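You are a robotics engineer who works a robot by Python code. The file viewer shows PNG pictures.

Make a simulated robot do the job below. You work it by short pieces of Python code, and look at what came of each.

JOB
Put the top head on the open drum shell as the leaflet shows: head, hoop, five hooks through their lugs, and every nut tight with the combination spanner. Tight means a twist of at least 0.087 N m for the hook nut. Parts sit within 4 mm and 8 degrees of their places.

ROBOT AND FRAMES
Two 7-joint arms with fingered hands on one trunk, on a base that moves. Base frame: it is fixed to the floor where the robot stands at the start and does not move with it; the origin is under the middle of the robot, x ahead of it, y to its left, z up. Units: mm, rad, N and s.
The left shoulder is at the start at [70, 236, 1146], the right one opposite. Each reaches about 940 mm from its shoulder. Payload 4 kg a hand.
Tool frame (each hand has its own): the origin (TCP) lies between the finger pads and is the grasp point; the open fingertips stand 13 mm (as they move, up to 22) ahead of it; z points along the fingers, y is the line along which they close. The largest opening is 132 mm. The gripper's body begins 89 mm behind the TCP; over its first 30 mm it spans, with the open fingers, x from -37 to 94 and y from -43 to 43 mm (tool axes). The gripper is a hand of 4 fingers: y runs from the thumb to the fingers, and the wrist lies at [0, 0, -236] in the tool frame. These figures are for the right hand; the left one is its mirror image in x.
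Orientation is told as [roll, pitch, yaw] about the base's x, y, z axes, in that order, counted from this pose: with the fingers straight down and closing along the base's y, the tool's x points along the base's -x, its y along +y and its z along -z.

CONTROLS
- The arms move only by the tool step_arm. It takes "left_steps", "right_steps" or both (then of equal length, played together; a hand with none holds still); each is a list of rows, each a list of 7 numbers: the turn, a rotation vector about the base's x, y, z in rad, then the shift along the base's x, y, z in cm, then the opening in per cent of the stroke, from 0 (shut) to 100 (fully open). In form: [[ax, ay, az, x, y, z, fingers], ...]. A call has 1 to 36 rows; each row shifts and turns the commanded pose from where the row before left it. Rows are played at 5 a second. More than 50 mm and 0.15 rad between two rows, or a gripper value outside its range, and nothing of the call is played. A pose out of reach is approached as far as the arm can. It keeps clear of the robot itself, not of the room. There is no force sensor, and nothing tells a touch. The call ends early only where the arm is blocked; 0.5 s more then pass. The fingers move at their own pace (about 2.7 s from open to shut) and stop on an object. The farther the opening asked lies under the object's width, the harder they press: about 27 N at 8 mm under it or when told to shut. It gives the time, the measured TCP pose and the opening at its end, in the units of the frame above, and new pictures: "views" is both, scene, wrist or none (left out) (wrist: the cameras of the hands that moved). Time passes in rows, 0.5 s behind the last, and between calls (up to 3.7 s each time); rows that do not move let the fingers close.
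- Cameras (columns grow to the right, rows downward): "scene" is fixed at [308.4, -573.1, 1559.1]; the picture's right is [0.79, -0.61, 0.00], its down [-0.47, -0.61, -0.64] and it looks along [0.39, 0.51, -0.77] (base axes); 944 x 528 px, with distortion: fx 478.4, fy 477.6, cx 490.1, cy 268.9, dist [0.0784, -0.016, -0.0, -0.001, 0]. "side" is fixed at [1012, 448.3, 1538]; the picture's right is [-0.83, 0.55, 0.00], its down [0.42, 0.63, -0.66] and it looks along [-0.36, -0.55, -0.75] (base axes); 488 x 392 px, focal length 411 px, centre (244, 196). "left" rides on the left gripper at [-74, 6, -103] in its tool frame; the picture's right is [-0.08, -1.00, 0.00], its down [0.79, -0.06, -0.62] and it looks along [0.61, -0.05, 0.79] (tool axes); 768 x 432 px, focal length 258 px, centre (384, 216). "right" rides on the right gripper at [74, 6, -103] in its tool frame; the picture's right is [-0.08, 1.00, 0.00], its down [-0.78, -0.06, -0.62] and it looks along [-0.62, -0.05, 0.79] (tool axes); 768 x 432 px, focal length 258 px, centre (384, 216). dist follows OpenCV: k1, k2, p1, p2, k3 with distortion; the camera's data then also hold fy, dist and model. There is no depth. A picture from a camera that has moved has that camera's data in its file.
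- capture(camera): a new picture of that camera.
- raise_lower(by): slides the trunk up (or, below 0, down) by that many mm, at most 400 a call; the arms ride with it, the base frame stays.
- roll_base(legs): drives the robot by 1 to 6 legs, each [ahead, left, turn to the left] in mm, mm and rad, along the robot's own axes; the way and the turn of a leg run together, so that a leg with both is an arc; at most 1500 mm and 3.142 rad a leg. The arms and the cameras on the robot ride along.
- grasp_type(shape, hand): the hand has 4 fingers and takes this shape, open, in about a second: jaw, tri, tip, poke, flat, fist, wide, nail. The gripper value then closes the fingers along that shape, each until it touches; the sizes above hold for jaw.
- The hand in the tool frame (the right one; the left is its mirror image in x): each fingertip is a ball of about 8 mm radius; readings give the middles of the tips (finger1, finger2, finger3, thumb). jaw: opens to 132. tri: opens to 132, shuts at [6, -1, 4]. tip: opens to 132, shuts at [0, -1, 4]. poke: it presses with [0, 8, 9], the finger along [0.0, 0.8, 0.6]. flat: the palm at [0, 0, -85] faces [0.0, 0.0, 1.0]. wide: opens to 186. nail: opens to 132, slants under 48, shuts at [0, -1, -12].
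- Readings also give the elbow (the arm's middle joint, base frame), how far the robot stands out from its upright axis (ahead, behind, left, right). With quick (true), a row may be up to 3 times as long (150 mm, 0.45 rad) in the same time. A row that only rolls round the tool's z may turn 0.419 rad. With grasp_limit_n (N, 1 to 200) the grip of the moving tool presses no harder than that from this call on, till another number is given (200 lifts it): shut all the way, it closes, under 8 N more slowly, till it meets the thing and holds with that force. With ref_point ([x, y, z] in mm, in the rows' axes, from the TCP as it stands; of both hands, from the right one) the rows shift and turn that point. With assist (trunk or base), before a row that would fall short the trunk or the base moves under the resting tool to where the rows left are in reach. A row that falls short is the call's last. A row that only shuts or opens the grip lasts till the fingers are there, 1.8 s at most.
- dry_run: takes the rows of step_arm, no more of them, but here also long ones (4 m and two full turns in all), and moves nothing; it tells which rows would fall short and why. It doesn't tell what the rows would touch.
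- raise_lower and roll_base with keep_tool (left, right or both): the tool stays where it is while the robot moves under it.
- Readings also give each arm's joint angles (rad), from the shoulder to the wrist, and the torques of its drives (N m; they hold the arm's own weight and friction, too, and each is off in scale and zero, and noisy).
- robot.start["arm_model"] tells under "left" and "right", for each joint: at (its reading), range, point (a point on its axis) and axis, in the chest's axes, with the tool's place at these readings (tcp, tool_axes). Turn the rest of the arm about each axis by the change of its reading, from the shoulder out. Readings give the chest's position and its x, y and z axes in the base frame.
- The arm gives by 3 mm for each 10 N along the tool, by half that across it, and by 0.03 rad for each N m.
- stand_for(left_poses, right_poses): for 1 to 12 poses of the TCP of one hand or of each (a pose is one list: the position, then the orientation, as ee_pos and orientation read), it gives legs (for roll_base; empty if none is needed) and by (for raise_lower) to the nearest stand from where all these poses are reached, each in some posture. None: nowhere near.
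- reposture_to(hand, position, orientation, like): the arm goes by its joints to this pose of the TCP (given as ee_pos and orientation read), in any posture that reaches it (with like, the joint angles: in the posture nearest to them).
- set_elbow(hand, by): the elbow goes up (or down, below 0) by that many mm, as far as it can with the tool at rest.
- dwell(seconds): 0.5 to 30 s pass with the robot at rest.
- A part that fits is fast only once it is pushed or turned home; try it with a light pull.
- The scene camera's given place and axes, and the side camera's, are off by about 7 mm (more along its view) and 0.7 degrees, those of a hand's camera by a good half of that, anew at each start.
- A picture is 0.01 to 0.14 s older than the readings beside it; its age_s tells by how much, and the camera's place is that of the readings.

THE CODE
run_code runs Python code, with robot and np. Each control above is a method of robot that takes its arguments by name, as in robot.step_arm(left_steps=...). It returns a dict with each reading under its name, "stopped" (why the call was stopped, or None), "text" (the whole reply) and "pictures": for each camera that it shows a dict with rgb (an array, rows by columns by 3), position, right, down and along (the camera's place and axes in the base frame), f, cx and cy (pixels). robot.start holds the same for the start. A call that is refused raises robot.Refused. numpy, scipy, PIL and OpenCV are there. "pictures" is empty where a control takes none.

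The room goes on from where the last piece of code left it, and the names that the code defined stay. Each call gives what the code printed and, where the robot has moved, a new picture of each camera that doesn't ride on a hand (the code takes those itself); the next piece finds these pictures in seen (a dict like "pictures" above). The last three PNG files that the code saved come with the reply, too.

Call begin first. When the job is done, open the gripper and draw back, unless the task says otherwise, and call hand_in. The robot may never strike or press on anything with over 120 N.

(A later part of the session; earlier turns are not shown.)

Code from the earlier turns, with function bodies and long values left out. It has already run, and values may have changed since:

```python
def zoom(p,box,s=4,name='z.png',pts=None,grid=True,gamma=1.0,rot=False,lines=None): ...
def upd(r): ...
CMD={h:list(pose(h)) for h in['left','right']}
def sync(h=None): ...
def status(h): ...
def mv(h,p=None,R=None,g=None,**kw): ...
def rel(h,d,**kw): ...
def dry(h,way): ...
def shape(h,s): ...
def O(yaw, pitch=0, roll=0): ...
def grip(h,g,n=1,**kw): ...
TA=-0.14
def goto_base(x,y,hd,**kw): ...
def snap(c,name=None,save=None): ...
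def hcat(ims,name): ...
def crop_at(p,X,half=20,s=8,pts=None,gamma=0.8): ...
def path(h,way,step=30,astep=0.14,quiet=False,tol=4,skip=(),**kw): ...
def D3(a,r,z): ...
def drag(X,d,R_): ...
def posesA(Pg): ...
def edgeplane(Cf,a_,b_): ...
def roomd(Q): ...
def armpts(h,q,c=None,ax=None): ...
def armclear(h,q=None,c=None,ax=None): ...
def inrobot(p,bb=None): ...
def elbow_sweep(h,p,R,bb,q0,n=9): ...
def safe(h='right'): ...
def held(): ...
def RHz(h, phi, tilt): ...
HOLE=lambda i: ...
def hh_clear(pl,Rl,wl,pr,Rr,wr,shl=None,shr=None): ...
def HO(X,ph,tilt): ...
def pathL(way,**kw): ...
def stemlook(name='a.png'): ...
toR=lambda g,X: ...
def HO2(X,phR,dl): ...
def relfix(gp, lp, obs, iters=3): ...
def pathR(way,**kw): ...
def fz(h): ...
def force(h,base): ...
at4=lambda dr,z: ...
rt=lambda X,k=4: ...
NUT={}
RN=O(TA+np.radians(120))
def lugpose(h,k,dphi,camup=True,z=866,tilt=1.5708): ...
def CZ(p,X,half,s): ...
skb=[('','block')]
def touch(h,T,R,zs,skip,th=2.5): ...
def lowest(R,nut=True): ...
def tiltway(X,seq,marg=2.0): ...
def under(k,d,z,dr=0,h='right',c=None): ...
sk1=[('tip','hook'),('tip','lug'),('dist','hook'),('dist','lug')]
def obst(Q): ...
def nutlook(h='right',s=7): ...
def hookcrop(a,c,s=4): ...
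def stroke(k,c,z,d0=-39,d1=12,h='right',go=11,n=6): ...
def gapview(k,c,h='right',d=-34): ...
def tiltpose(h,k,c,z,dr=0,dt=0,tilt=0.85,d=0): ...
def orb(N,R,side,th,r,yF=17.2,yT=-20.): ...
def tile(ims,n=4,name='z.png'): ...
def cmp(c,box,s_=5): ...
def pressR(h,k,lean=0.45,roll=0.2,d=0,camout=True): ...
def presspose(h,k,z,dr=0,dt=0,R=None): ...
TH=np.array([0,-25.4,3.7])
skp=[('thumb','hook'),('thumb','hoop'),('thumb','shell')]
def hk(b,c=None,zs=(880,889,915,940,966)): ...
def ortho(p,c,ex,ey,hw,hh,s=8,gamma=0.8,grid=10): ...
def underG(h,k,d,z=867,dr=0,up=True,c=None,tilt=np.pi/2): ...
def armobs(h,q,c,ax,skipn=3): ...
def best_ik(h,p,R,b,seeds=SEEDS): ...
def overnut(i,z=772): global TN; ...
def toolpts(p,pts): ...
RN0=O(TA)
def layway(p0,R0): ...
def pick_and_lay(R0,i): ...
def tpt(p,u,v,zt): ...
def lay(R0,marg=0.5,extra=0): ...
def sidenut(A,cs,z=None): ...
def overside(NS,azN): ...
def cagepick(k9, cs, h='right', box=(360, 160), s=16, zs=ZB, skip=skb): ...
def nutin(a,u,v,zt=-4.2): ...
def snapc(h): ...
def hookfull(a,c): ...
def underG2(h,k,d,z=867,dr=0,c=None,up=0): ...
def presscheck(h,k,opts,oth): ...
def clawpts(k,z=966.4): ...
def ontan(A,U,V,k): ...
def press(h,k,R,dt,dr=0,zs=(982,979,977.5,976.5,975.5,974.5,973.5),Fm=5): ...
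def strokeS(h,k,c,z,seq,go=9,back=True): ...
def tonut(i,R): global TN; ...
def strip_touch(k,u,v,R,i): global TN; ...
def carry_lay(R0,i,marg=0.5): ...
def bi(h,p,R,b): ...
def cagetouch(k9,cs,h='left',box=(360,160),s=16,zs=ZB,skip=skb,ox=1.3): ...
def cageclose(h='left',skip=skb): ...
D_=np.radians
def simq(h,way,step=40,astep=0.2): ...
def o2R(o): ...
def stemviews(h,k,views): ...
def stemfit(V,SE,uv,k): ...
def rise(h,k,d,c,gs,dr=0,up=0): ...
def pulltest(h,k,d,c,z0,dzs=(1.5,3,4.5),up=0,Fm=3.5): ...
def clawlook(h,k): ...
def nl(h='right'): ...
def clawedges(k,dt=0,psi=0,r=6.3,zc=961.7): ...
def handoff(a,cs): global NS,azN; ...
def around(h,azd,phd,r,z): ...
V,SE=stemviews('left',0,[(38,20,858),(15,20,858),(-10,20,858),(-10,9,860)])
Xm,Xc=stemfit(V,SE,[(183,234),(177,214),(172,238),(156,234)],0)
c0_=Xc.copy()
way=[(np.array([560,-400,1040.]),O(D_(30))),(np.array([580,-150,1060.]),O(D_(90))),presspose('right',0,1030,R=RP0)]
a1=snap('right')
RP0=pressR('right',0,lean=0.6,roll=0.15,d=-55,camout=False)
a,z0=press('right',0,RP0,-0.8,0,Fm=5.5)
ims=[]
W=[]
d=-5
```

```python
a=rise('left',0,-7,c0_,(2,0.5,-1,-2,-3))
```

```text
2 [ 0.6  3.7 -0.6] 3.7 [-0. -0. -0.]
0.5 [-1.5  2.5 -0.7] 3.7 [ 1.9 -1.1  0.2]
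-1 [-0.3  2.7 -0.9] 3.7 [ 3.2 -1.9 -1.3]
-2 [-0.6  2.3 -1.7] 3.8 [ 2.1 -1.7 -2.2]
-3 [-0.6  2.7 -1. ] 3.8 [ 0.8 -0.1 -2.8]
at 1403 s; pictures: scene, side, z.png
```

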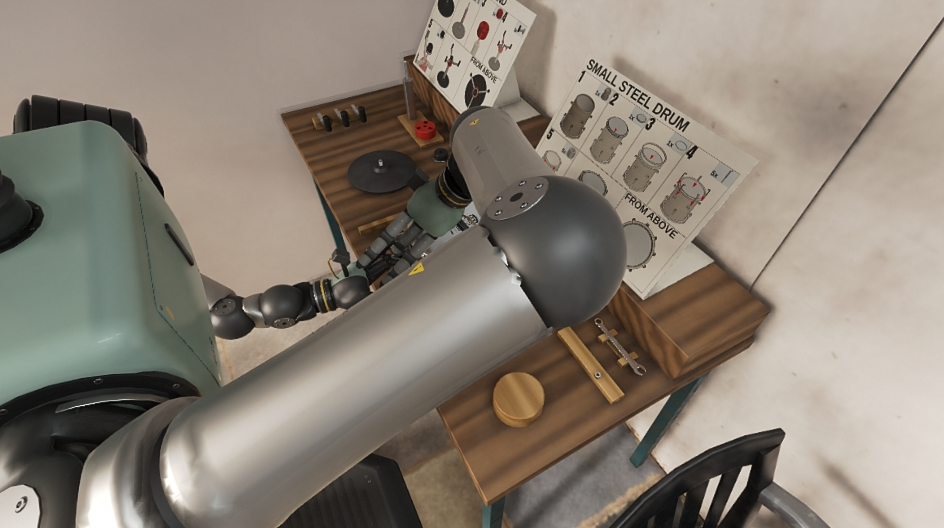

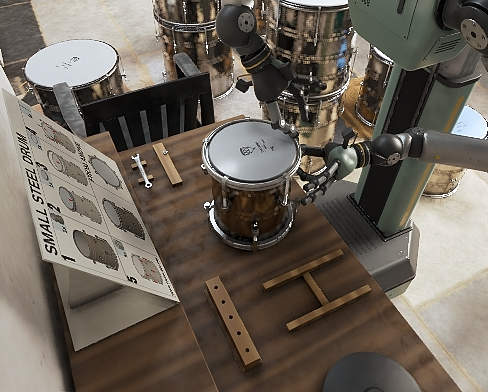

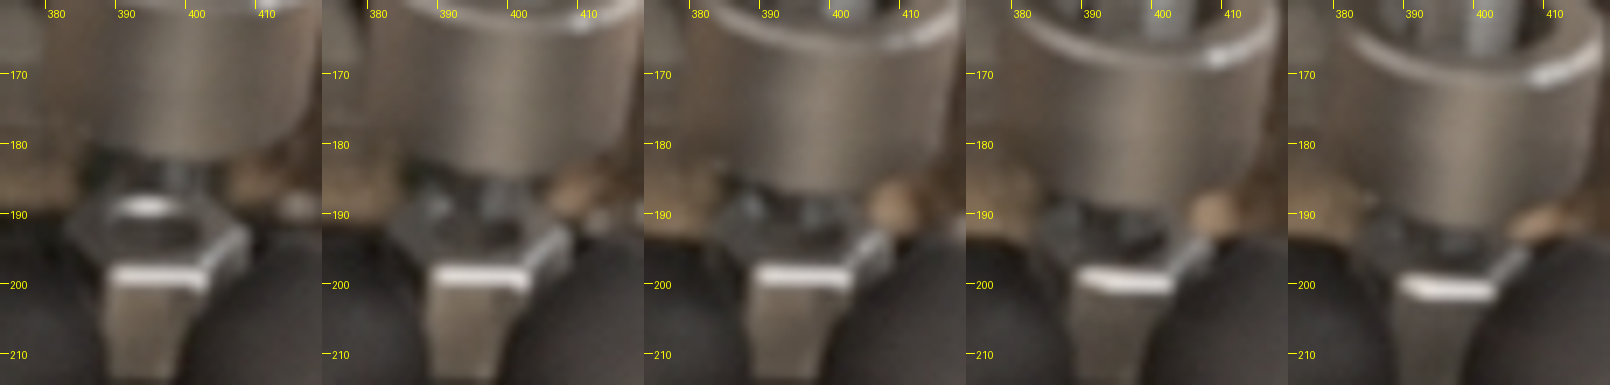

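```python
mv('left',*underG2('left',0,-7,c0_[2]-4-1,0,c0_),step=3,quiet=True,skip=sk1,tol=1)
Rc=CMD['left'][1];c0b=c0_+1.3*Rc[:,2]+0.3*Rc[:,1]+[0,0,1.0]
a=rise('left',0,-7,c0b,(2,0.5,-1,-2,-3))
```

```text
2 [-0.5  2.9 -0.3] 3.7 [-0. -0. -0.]
0.5 [-0.1  1.4  0.3] 3.7 [ 1.  -1.7 -1.2]
-1 [ 0.3  2.6 -0.4] 3.7 [ 0.4 -1.  -0.6]
-2 [ 0.9  2.7 -0.8] 3.7 [ 1.1 -0.2 -0.8]
-3 [ 1.2  2.  -1.6] 3.8 [-0.2 -1.1 -0.6]
at 1406 s; pictures: scene, side, z.png
```

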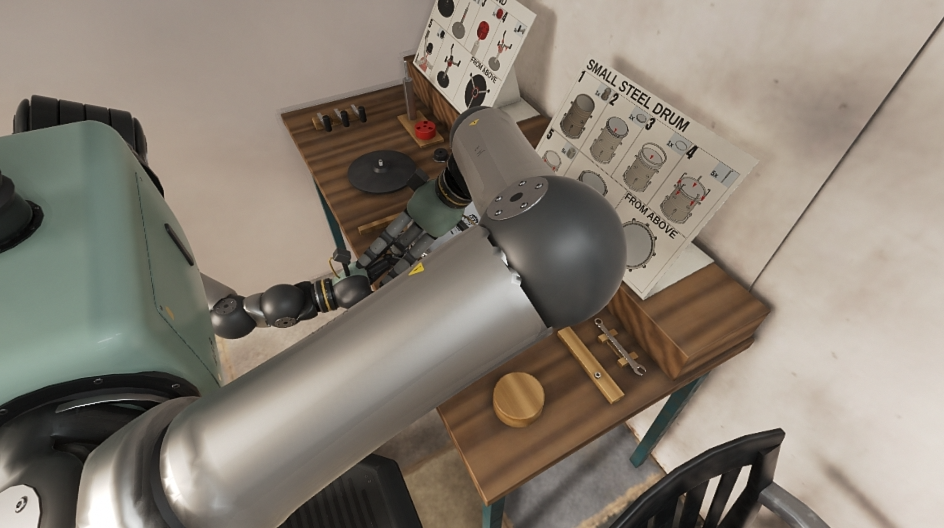

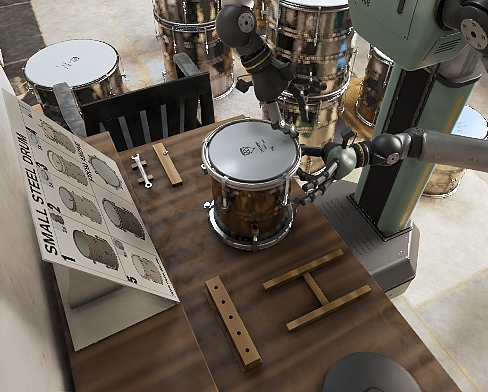

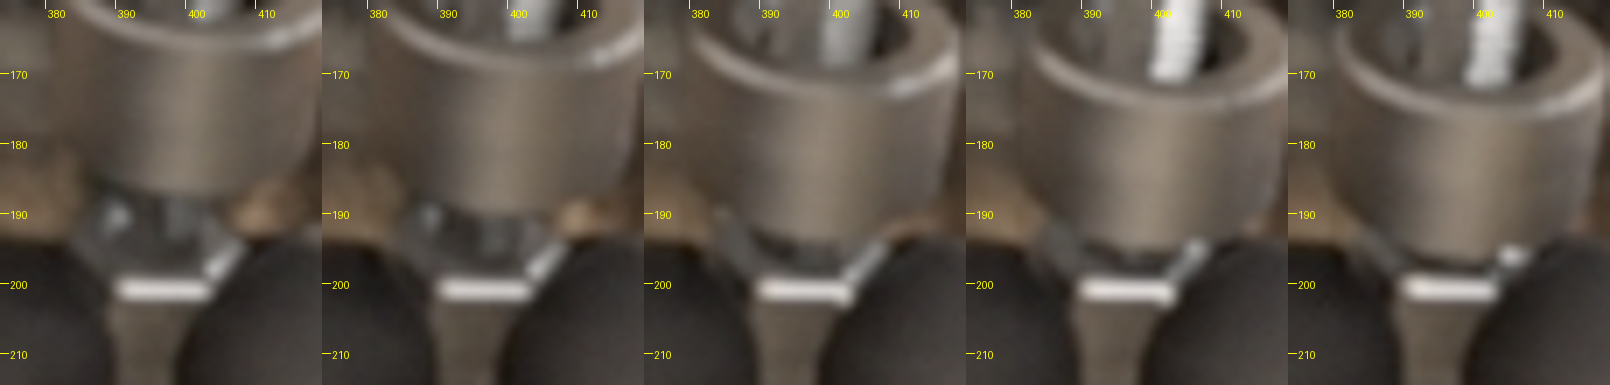

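```python
zN=c0b[2]-4+3.2
SEQ0=[(-9,0),(-1,0),(7,0),(15,0),(23,0),(31,0),(36,0),(41,0)]
cs_=[c0b+(c0_-c0b)*f*[1,1,0] for f in np.linspace(0,0.7,7)]
path('left',[underG2('left',0,d,zN,0,c) for (d,up),c in zip(SEQ0[1:],cs_)],step=3,astep=0.07,quiet=True,skip=sk1,tol=1);a=snap('left');h0=hookcrop(a,c0b)
a=pulltest('left',0,41,cs_[-1],zN,(1.5,2.7,3.7),0,3);hcat([h0,hookcrop(a,c0b),clawlook('right',0)],'y.png')
```

```text
0.3 [-0.6  1.7 -0.1] 3.4 [-0. -0. -0.]
1.5 [0.3 1.7 0.1] 3.4 [ 0.  -0.   2.3]
2.7 [-0.1  1.3  0.1] 3.1 [0.4 0.2 3.3]
at 1412 s; pictures: scene, side, z.png, y.png
```

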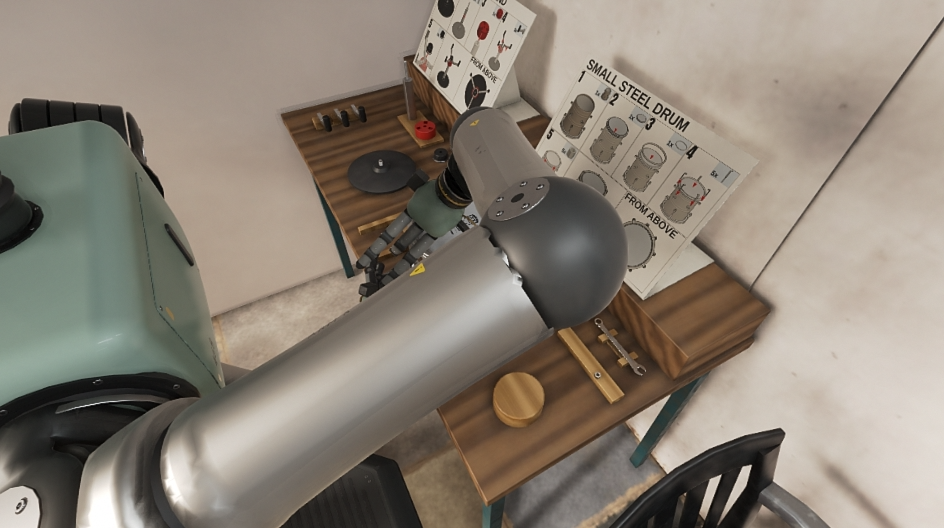

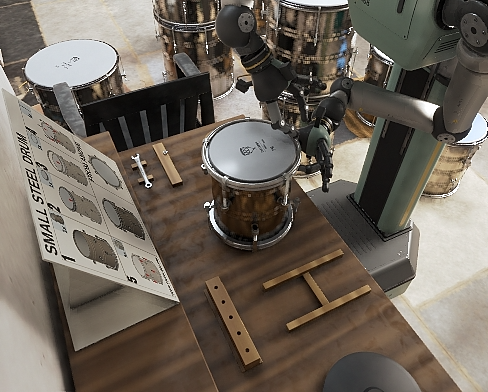

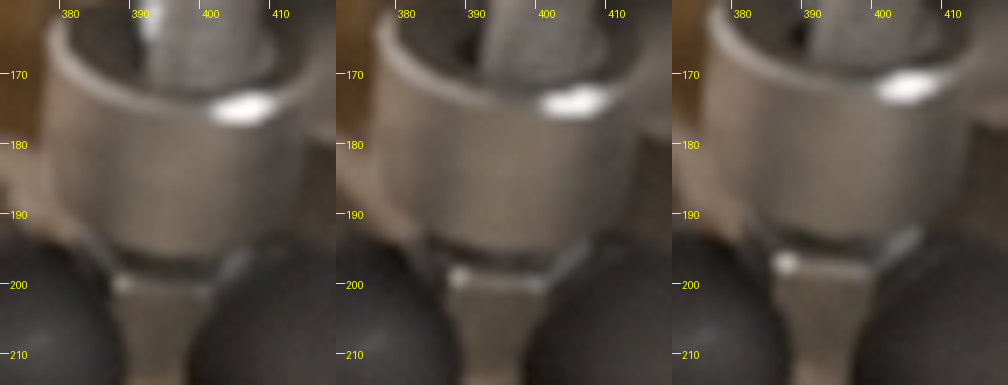

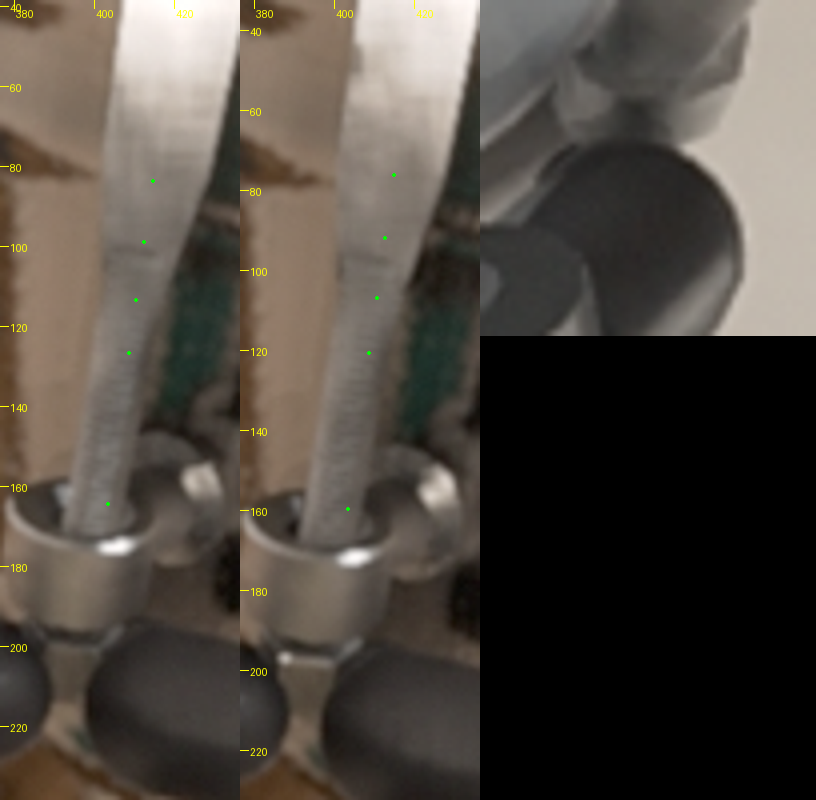

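```python
mv('left',*underG2('left',0,41,zN-1,0,cs_[-1]),step=2,quiet=True,skip=sk1,tol=1);grip('left',10,3);ims=[nl('left'),clawlook('right',0)]
path('right',[presspose('right',0,984,dt=-0.8,R=RP0)],step=4,quiet=True,skip=skp,tol=0);upd(robot.dwell(seconds=0.5));ims+=[nl('left'),clawlook('right',0)];a=snap('right');print(np.round(a['tp']-CMD['right'][0],1))
hcat(ims,'z.png');hcat([crop_at(a,clawpts(0)[2]+[0,0,6],30,12,gamma=0.7,pts=clawedges(0,r=7.2,zc=960)+toolpts(a,[TH])+[a['tp']+a['tR']@TH-[0,0,a['tp'][2]+(a['tR']@TH)[2]-967.2]]),hookcrop(snap('left'),c0b)],'y.png')
```

```text
[0.4 1.6 0.6]
at 1416 s; pictures: scene, side, z.png, y.png
```

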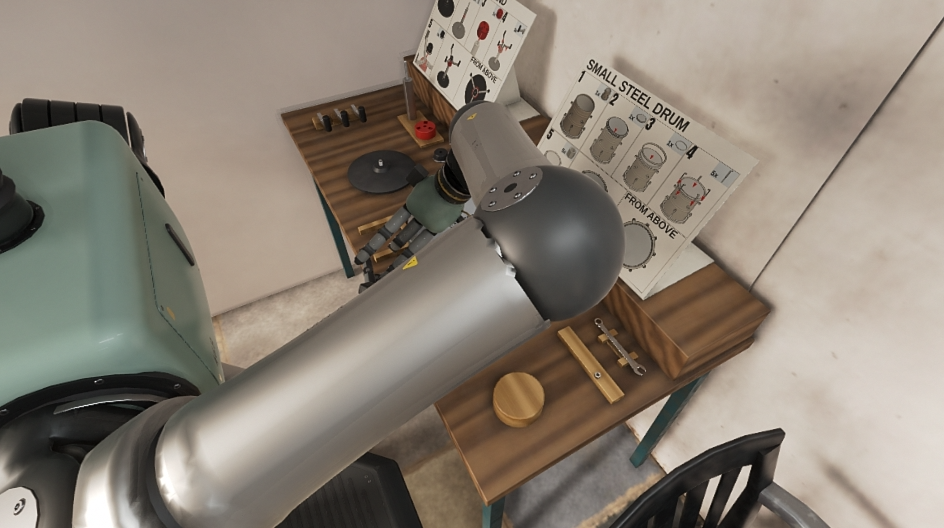

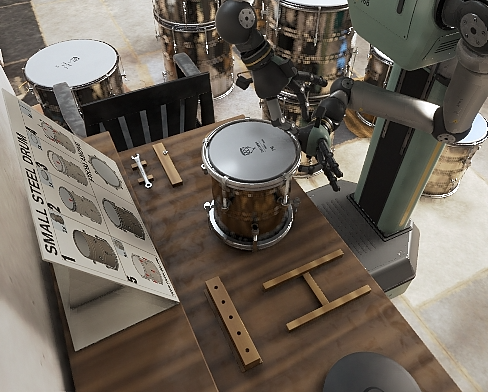

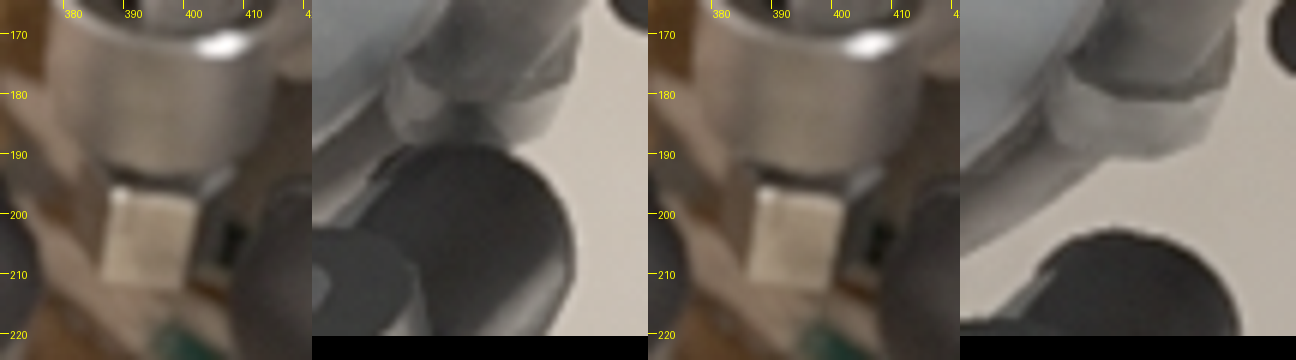

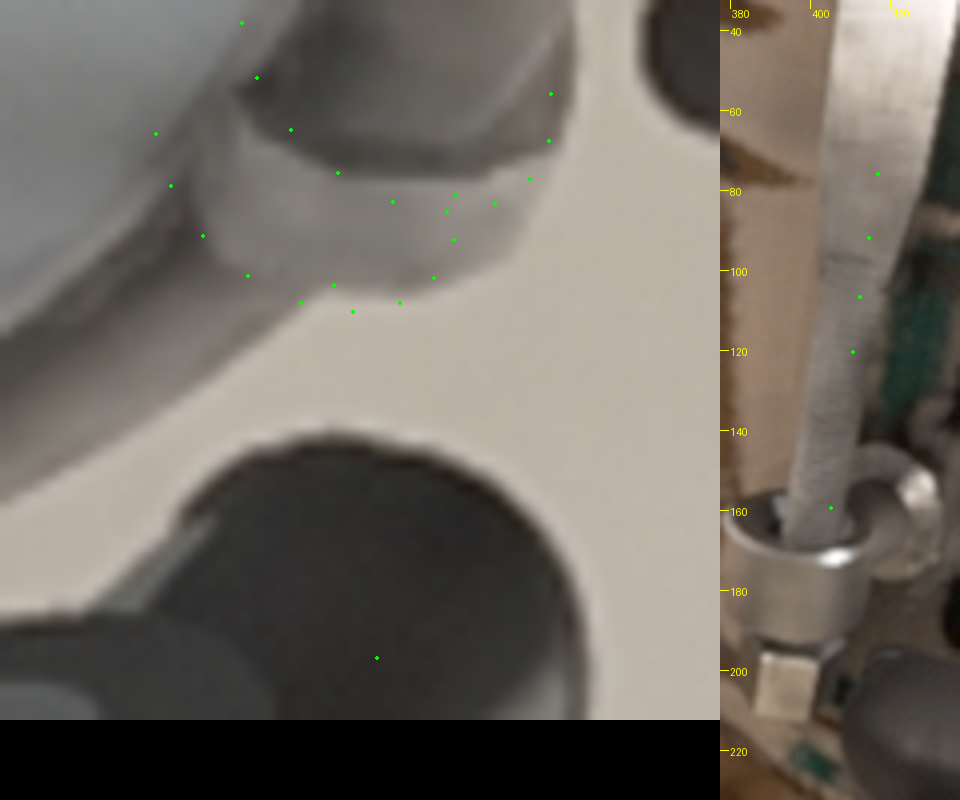

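```python
cc=cs_[-1];zS=zN-0.5
mv('left',*underG2('left',0,41,zS,0,cc),step=2,quiet=True,skip=sk1,tol=1);grip('left',0,2,grasp_limit_n=5)
ims=[]
for d in(33,26,20):
    mv('left',*underG2('left',0,d,zS,0,cc),step=3,astep=0.07,quiet=True,skip=sk1,tol=1);a=snap('right');ims.append(crop_at(a,clawpts(0)[2],20,12,gamma=0.7,pts=clawedges(0,r=7.2,zc=960)))
hcat(ims,'z.png')
```

```text
at 1421 s; pictures: scene, side, z.png
```

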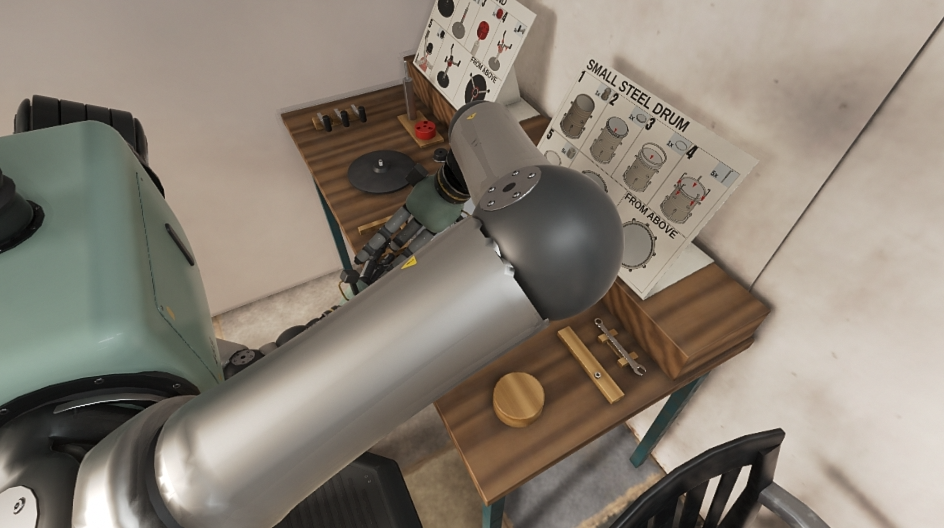

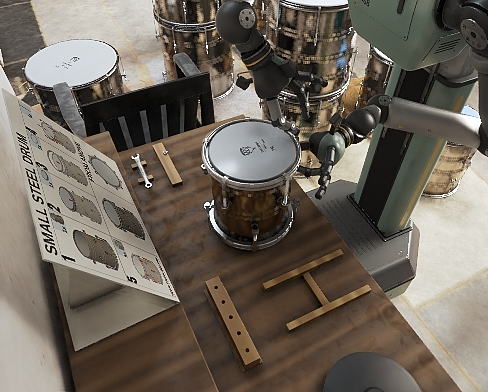

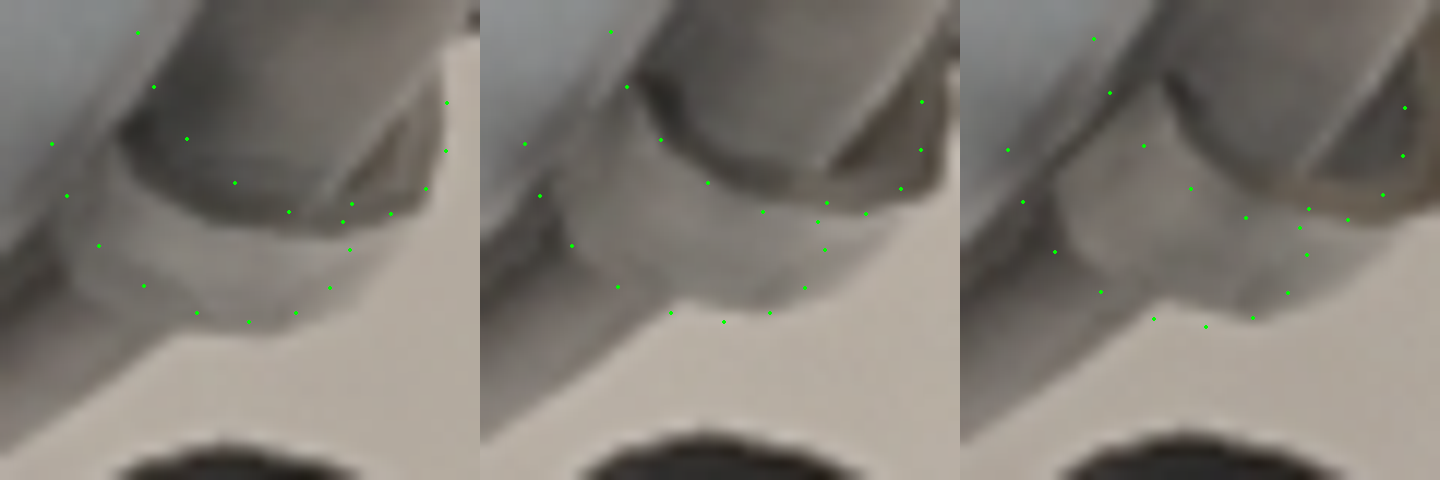

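```python
a,z0=press('right',0,RP0,-0.5,3.0,zs=(981,978,976,974.5,973,972,971,970),Fm=11)
ims=[clawlook('right',0)]
path('left',[underG2('left',0,d,zS,0,cc) for d in(27,34,41)],step=3,astep=0.13,quiet=True,skip=sk1,tol=1);ims.append(clawlook('right',0));grip('left',10,3);ims.append(nl('left'))
cm=(c0b+cc)/2
path('left',[underG2('left',0,d,zS,0,cm) for d,up in SEQ0[-2::-1]],step=3,astep=0.149,quiet=True,skip=sk1+[('spare','low')],tol=0.5);ims.append(nl('left'))
strokeS('left',0,cm,zS+0.5,SEQ0,go=10);ims+=[clawlook('right',0),nl('left')]
strokeS('left',0,cm,zS+0.5,SEQ0,go=10);ims+=[clawlook('right',0),nl('left')]
tile(ims,4,'y.png')
```

```text
981 [-0. -0. -0.] [ 0.6  2.2 -0.6]
978 [-1.   1.   0.4] [ 0.7  1.8 -0. ]
976 [-0.2  1.4  1. ] [1.  1.9 1.2]
974.5 [-1.6  2.4  3.3] [1.6 2.7 1.1]
973 [-1.3  1.   4.9] [1.7 2.7 2.6]
972 [-1.3  3.4  6.7] [1.2 2.3 3.6]
971 [-1.7  2.1  8.9] [1.  1.8 4.3]
970 [-1.1  3.4 10.5] [0.7 1.8 5. ]
at 1443 s; pictures: scene, side, z.png, y.png
```

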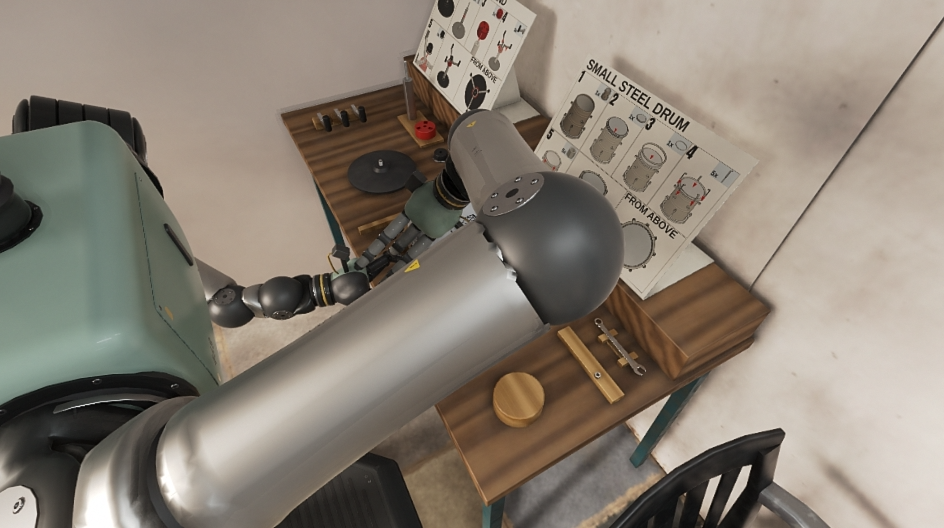

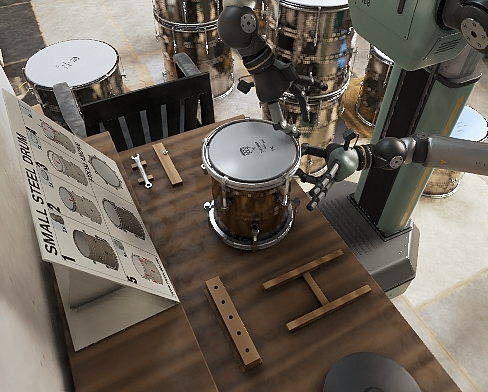

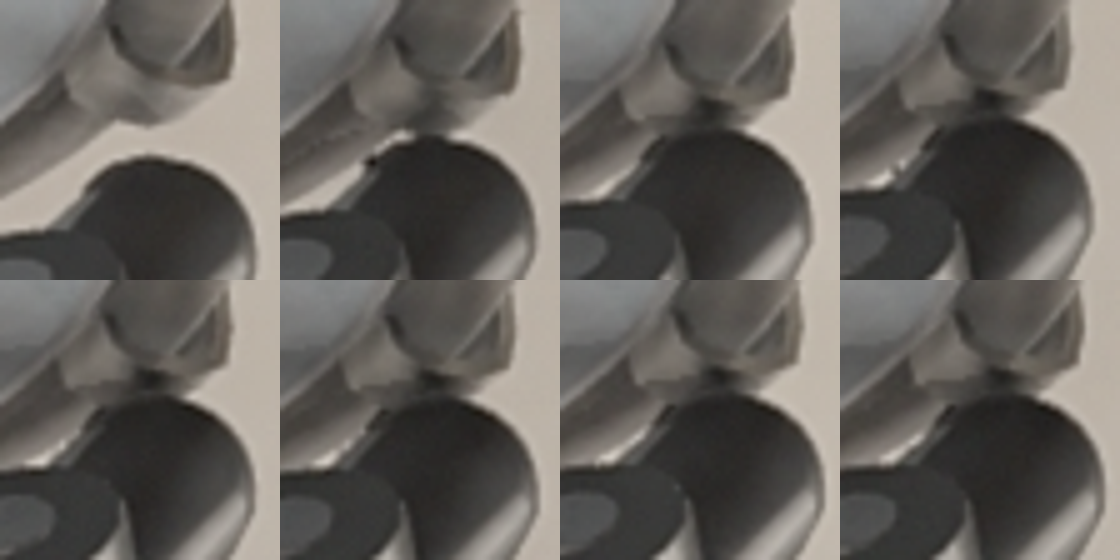

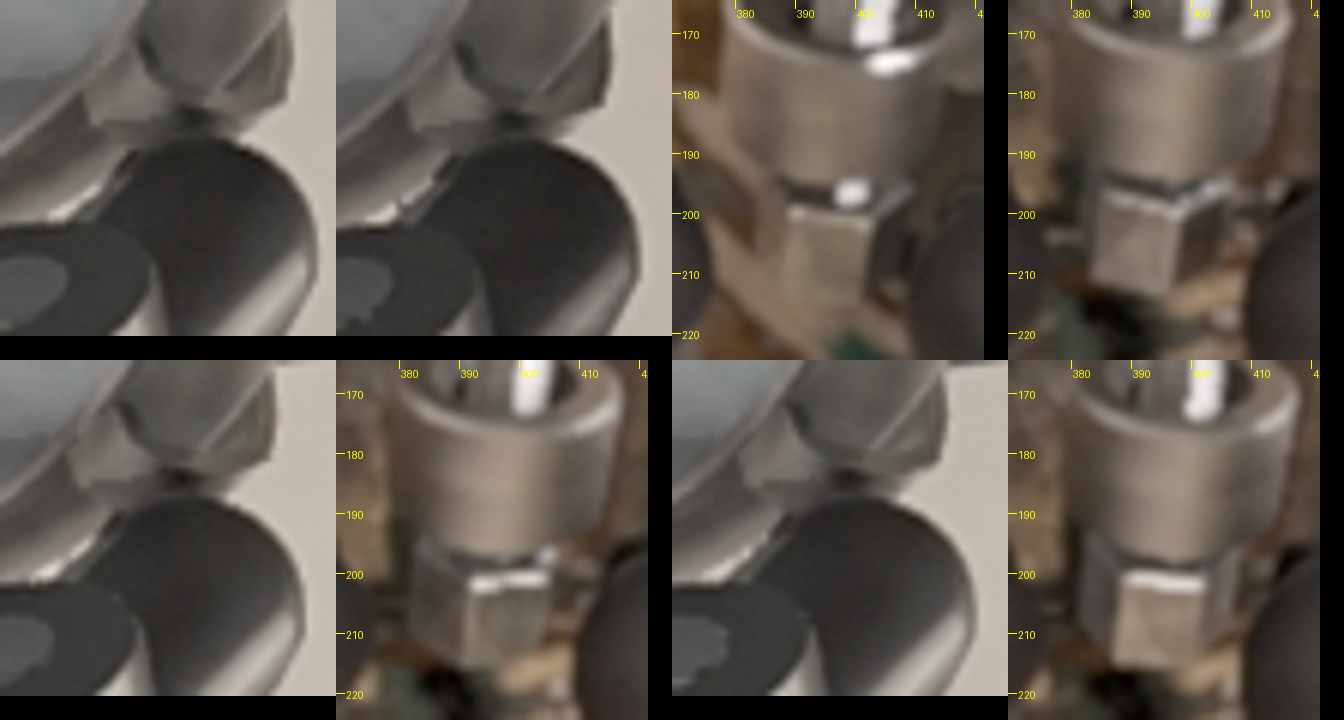

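```python
strokeS('left',0,cm,zS+0.7,SEQ0,go=10)
path('left',[underG2('left',0,-5,zS-2,14,cm),underG2('left',0,-5,858,40,cm)],step=6,astep=0.1,quiet=True,skip=sk1+[('spare','low')],tol=0.5);b=snap('left')
path('right',[presspose('right',0,990,dt=-0.5,dr=3,R=RP0),presspose('right',0,1040,R=RP0),(np.array([600,-170,1060.]),O(D_(90))),(np.array([620,-330,1000.]),O(D_(40)))],step=35,quiet=True,skip=skp,tol=0)
crop_at(b,np.r_[cm[:2],885],40,8,gamma=0.7).save('y.png')
wayB=[around('left',150,325,150,862),around('left',130,310,155,865),(np.array([590,100,880.]),RHz('left',D_(292),1.26)),(np.array([610,125,920.]),RHz('left',D_(275),0.8)),(np.array([620,130,980.]),RHz('left',D_(255),0.4)),(np.array([600,150,1030.]),O(D_(225)))]
print(dry('left',wayB)[:80]);pathL(wayB,step=30,astep=0.149)
goto_base(152.3,-117,0.0)
shape('right','nail');grip('right',13,8,grasp_limit_n=5)
path('right',[(np.array([710,-360,900.]),O(D_(10))),(np.r_[NUT[3][:2],805],RN0)],step=30,astep=0.149)
k3=tonut(3,RN0)
```

```text
every row is in reach
left fingertips at the last pose, as now bent (base frame)
hand-hand (241.6, 'thumbdist', 'sparetip')
left p=[ 599.6  150.1 1030.5] o=[-0.033 -0.002 -2.36 ] w=12.5 err=[-0.4  0.1  0.5] aerr=[ 0.022  0.025 -0.004] q=[-0.26  2.56  0.18  2.13 -0.82  0.66  1.98]
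base None [154.4, -115.5, 0.001] [[586.1, 228.6, 1029.6], [679.5, -242.7, 999.5]]
right p=[ 734.3 -366.3  805.7] o=[ 0.    -0.001 -0.145] w=17.8 err=[-0.  -0.5  0.7] aerr=[-0.    -0.001 -0.005] q=[ 1.78  0.58 -2.17  1.52 -1.09  0.2   1.08]
clr (12.4, 'thumbtip', 'nut3', 2)
right p=[ 733.4 -365.9  770.7] o=[-0.001  0.002 -0.141] w=17.8 err=[-1.1 -1.4  1.7] aerr=[-0.001  0.002 -0.001] q=[ 1.71  0.56 -2.18  1.47 -1.05  0.17  1.06]
[-0.6 -1.   1.8] [(13.5, 'thumbtip', 'table'), (13.5, 'thumbtip', 'table')]
at 1471 s; pictures: scene, side, y.png, z.png
```

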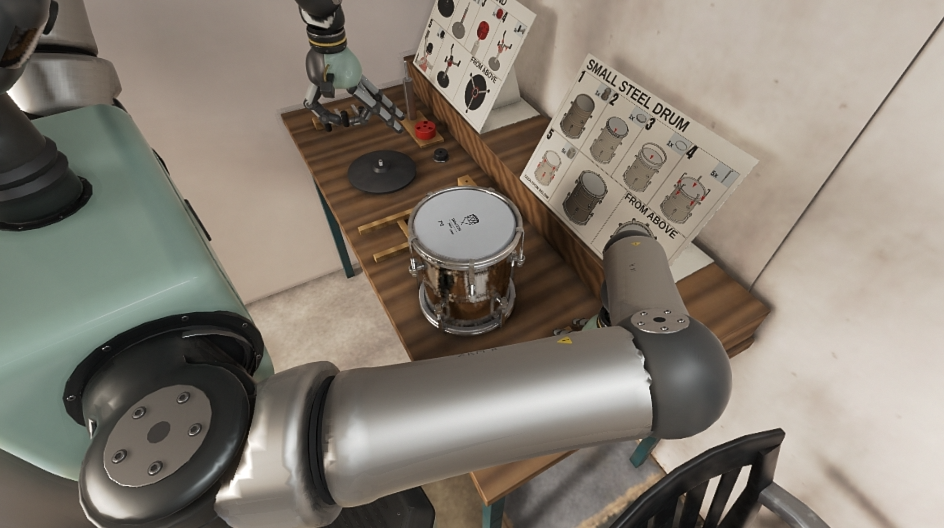

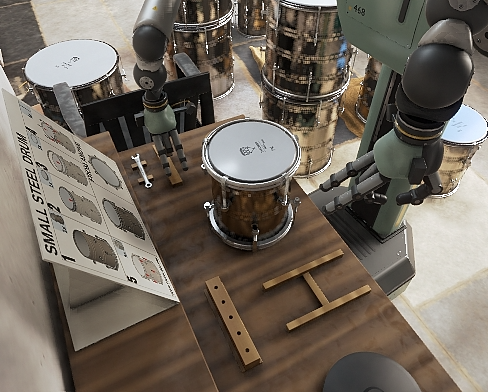

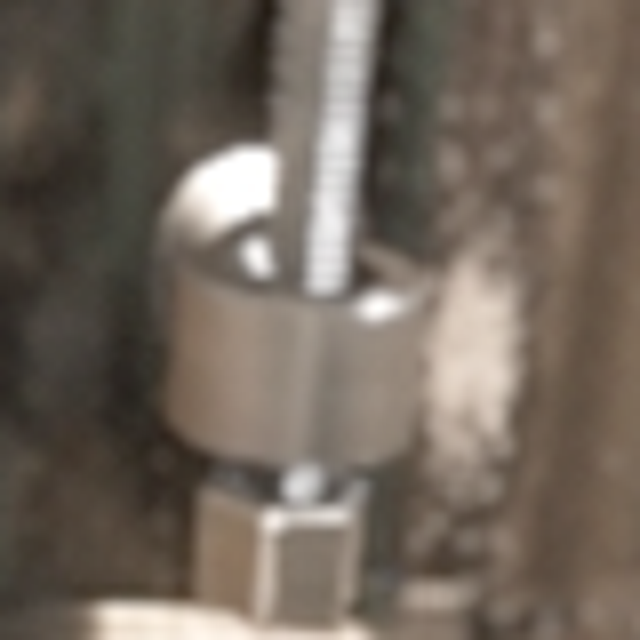

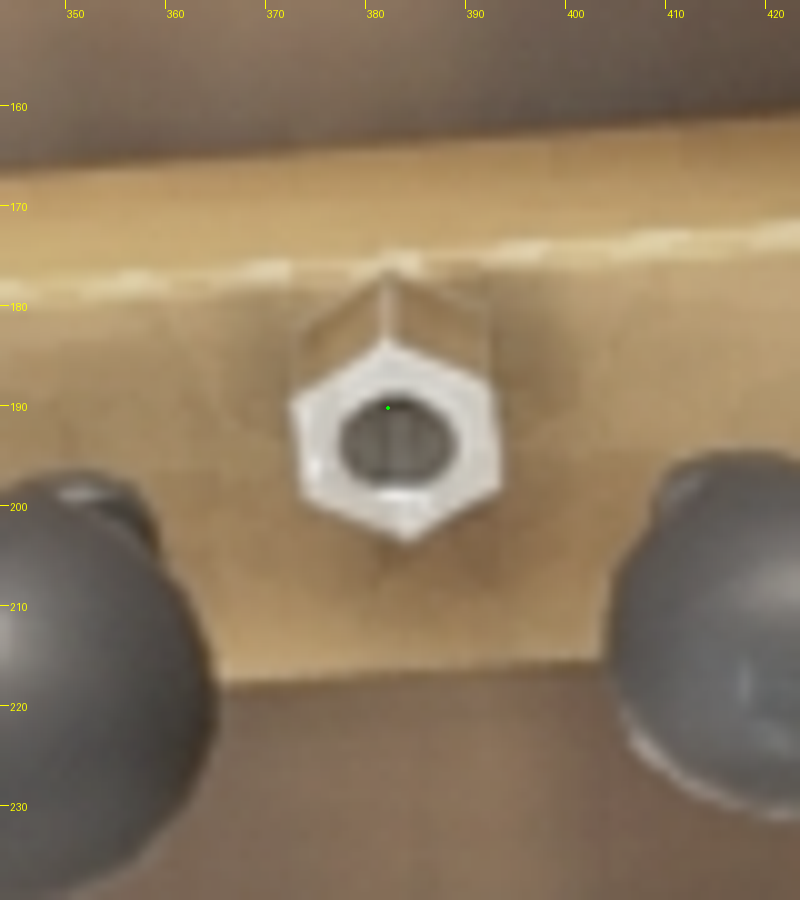

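```python
path('right',[(CMD['right'][0]+[0,0,35],RN0),(np.r_[NUT[3][:2],805],O(TA+1.0)),(np.r_[NUT[3][:2],805],RN)],step=30,astep=0.149,quiet=True)
k3=tonut(3,RN)
```

```text
clr (12.4, 'thumbtip', 'nut3', 2)
right p=[ 731.6 -367.7  767.1] o=[ 0.003 -0.001  1.952] w=17.8 err=[-1.5 -1.4 -1.9] aerr=[-0.     0.003 -0.002] q=[ 1.72  0.56 -2.21  1.48 -1.02  0.17 -1.03]
[-1.  -1.2 -1.1] [(13.5, 'thumbtip', 'table'), (13.5, 'thumbtip', 'table')]
at 1476 s; pictures: scene, side, z.png
```

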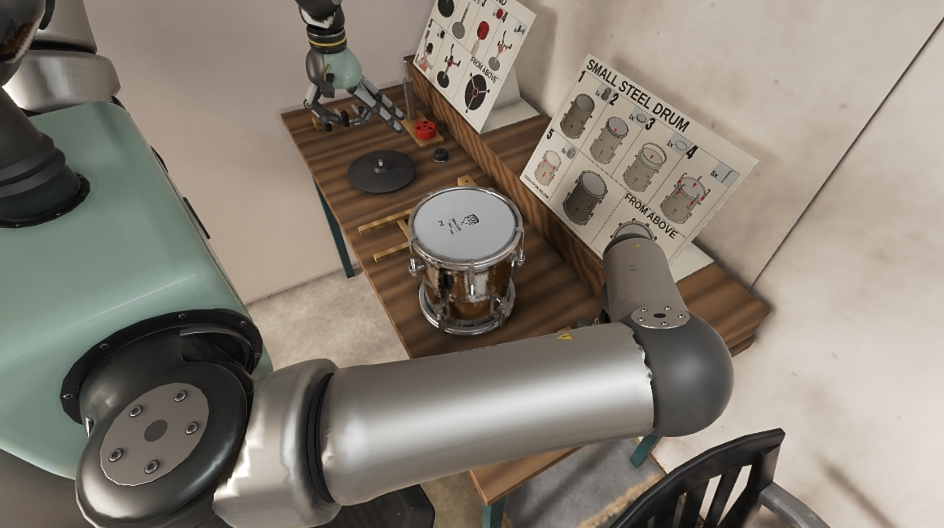

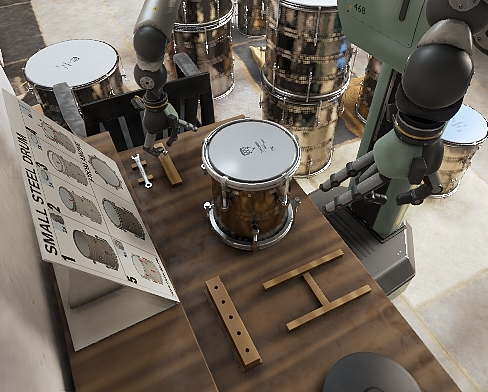

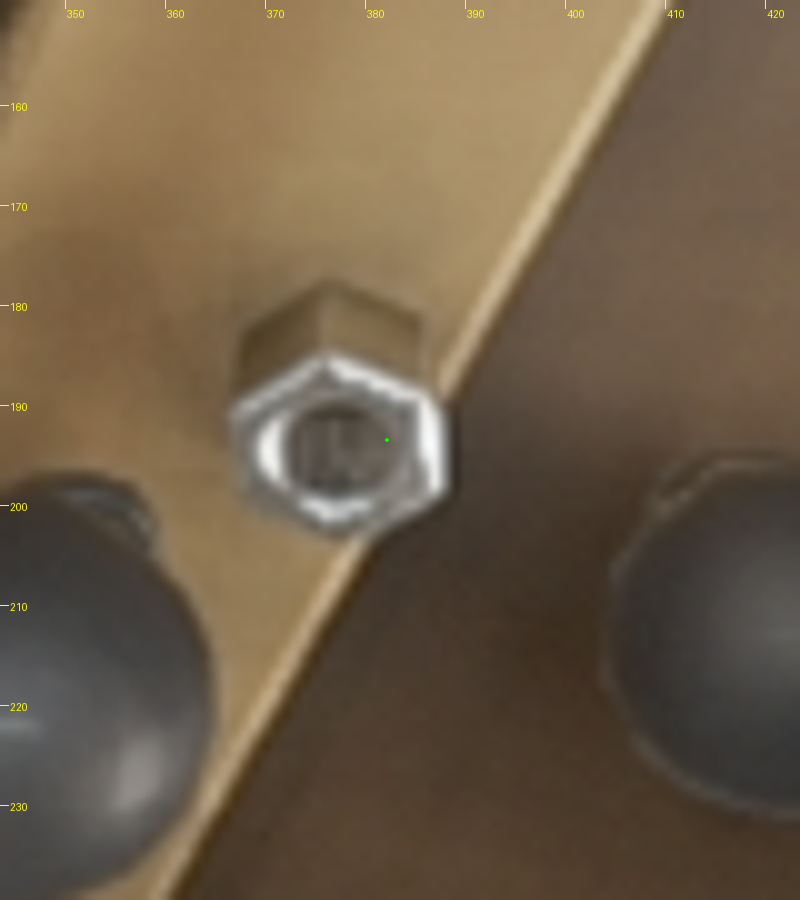

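```python
grip('right',10.5,2)
a=strip_touch(k3,377.5+0.6,194.4,RN,3);zoom(a,(344,170,424,250),6,'y.png',gamma=0.7)
a=carry_lay(RN,3,marg=0.8)
```

```text
[-0.387 -3.415  6.359]
760 [ -0.4  -1.1 759.6] [-0. -0. -0.]
756 [ -1.3  -1.4 756. ] [-0.3 -0.4 -0.3]
754 [ -0.8  -0.5 753.7] [ 0.3 -0.6 -1.5]
753 [ -0.3  -1.4 753.5] [-0.3 -0.8  0.1]
752 [ -0.7   0.1 752.8] [-1.2 -0.7  1.2]
751 [ -0.3  -0.7 751.5] [-1.1 -0.6  1. ]
750 [ -0.4  -0.6 751.2] [-0.1 -0.5  0.4]
749 [  0.1  -0.5 751. ] [-0.1 -0.8  2.7]
27 (8.3, 'box', 'table', 26)
every row is in reach
right fingertips at the last pose, as 
w 9.2
w 6.7 [ 595.7   -306.66   782.567] [ 597.125 -304.996  782.17 ]
at 1491 s; pictures: scene, side, y.png, z.png
```

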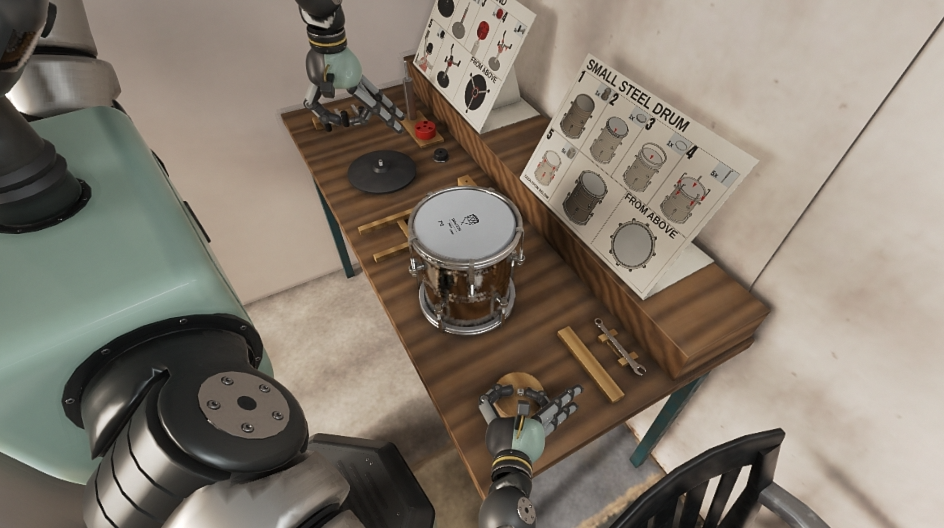

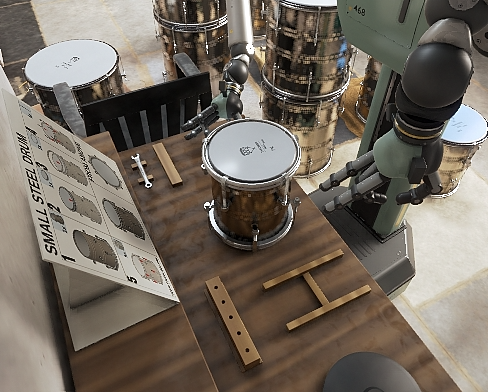

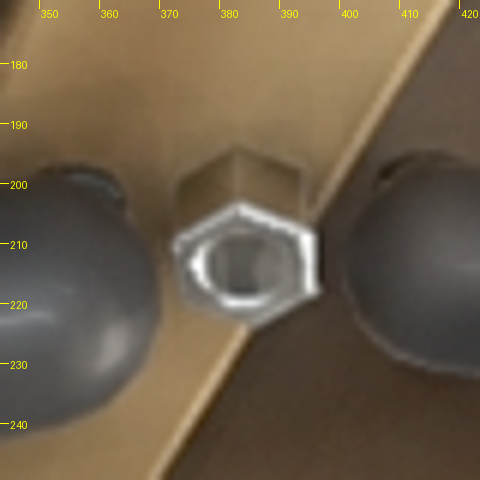

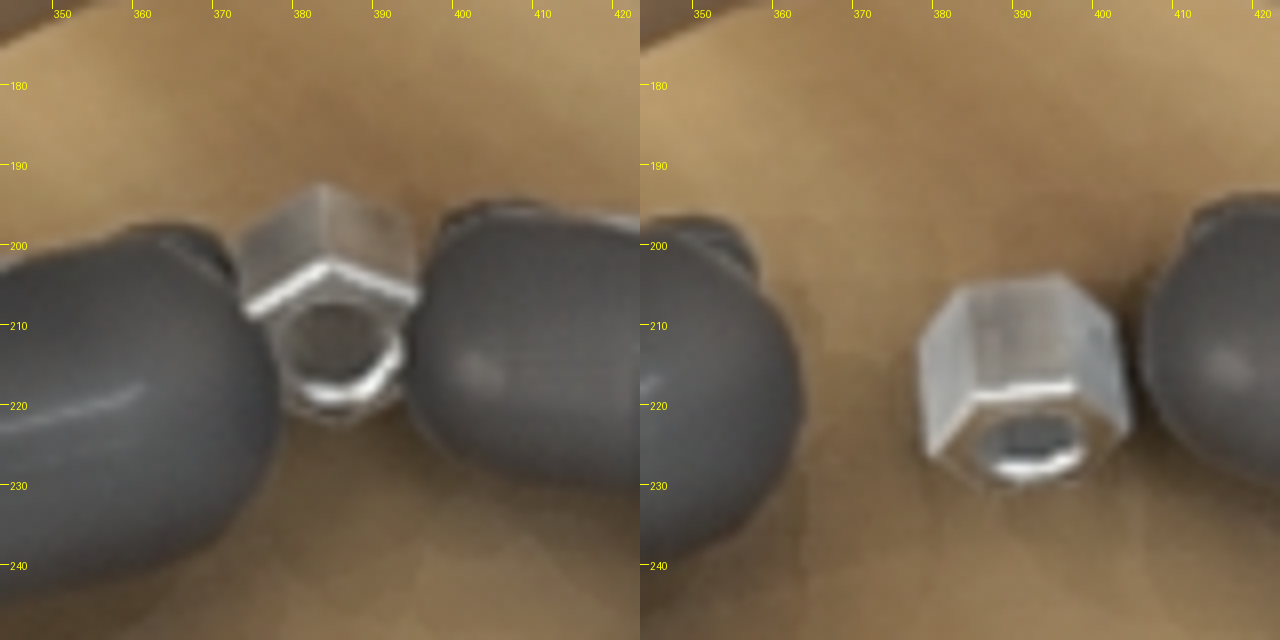

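```python
aN=a;grip('right',19,2)
path('left',[(np.array([600,260,1090.]),O(D_(215)))],quiet=True);print(status('left'))
try:
    r=upd(robot.reposture_to(hand='left',position=[600.,260.,1090.],orientation=[0.,0.,float(D_(215)-2*np.pi)],like=[2.5,1.0,-2.3,2.1,-1.45,0.5,1.7]));sync('left');print(r['stopped'],status('left'))
except robot.Refused as e:print('refused',e)
```

```text
left p=[ 600.5  259.7 1090.3] o=[-0.001  0.    -2.526] w=12.5 err=[ 0.5 -0.3  0.3] aerr=[0.001 0.001 0.005] q=[-0.19  2.49  0.22  1.99 -1.04  0.77  1.45]
None left p=[ 599.7  260.9 1089.2] o=[ 0.003  0.    -2.531] w=12.5 err=[0. 0. 0.] aerr=[0. 0. 0.] q=[ 2.78  0.9  -2.55  1.93 -1.44  0.63  1.34]
at 1500 s; pictures: scene, side
```

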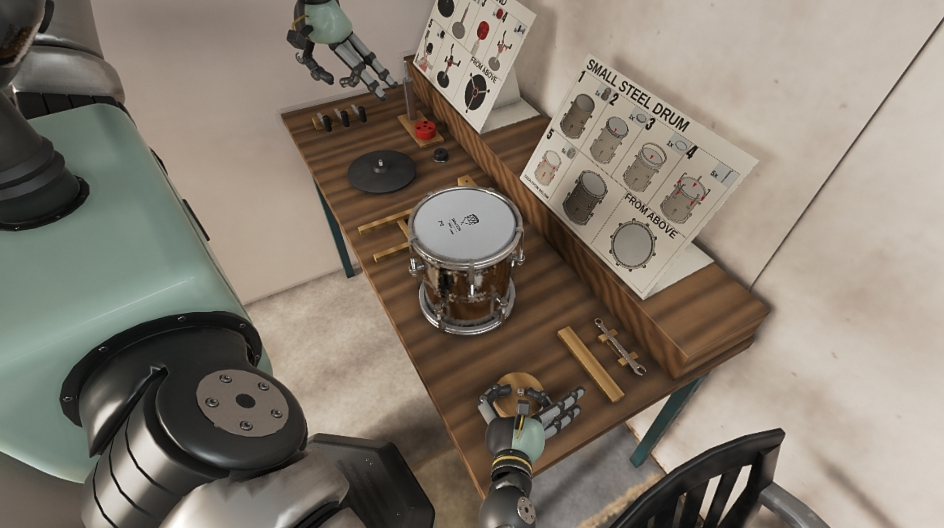

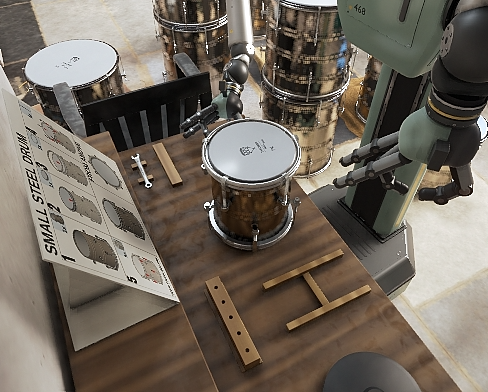

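```python
rel('right',[0,0,14],step=7,quiet=True,skip=skb);path('left',[(np.array([600,220,1040.]),None)],quiet=True)
k9=handoff(aN,[(322,285),(422,272),(436,388),(336,397)])
```

```text
[ 591.44  -314.677  786.1  ] 48.77439005215202 8.01029239532699
base None [119.2, -134.0, -0.157] [[612.8, 133.1, 1039.2], [464.0, -591.7, 1000.6]]
every row is in reach
left fingertips at the last pose, as n
hand-hand (99.3, 'cam', 'sparetip')
left p=[ 592.9 -318.7  789.2] o=[-0.002  0.002 -2.292] w=17.1 err=[ 1.5 -4.  -1.6] aerr=[ 0.003  0.    -0.002] q=[ 1.69 -0.2  -2.06  1.3  -1.11  0.24  2.53]
[ 0.9 -3.6 -1.4]
at 1514 s; pictures: scene, side, z.png
```

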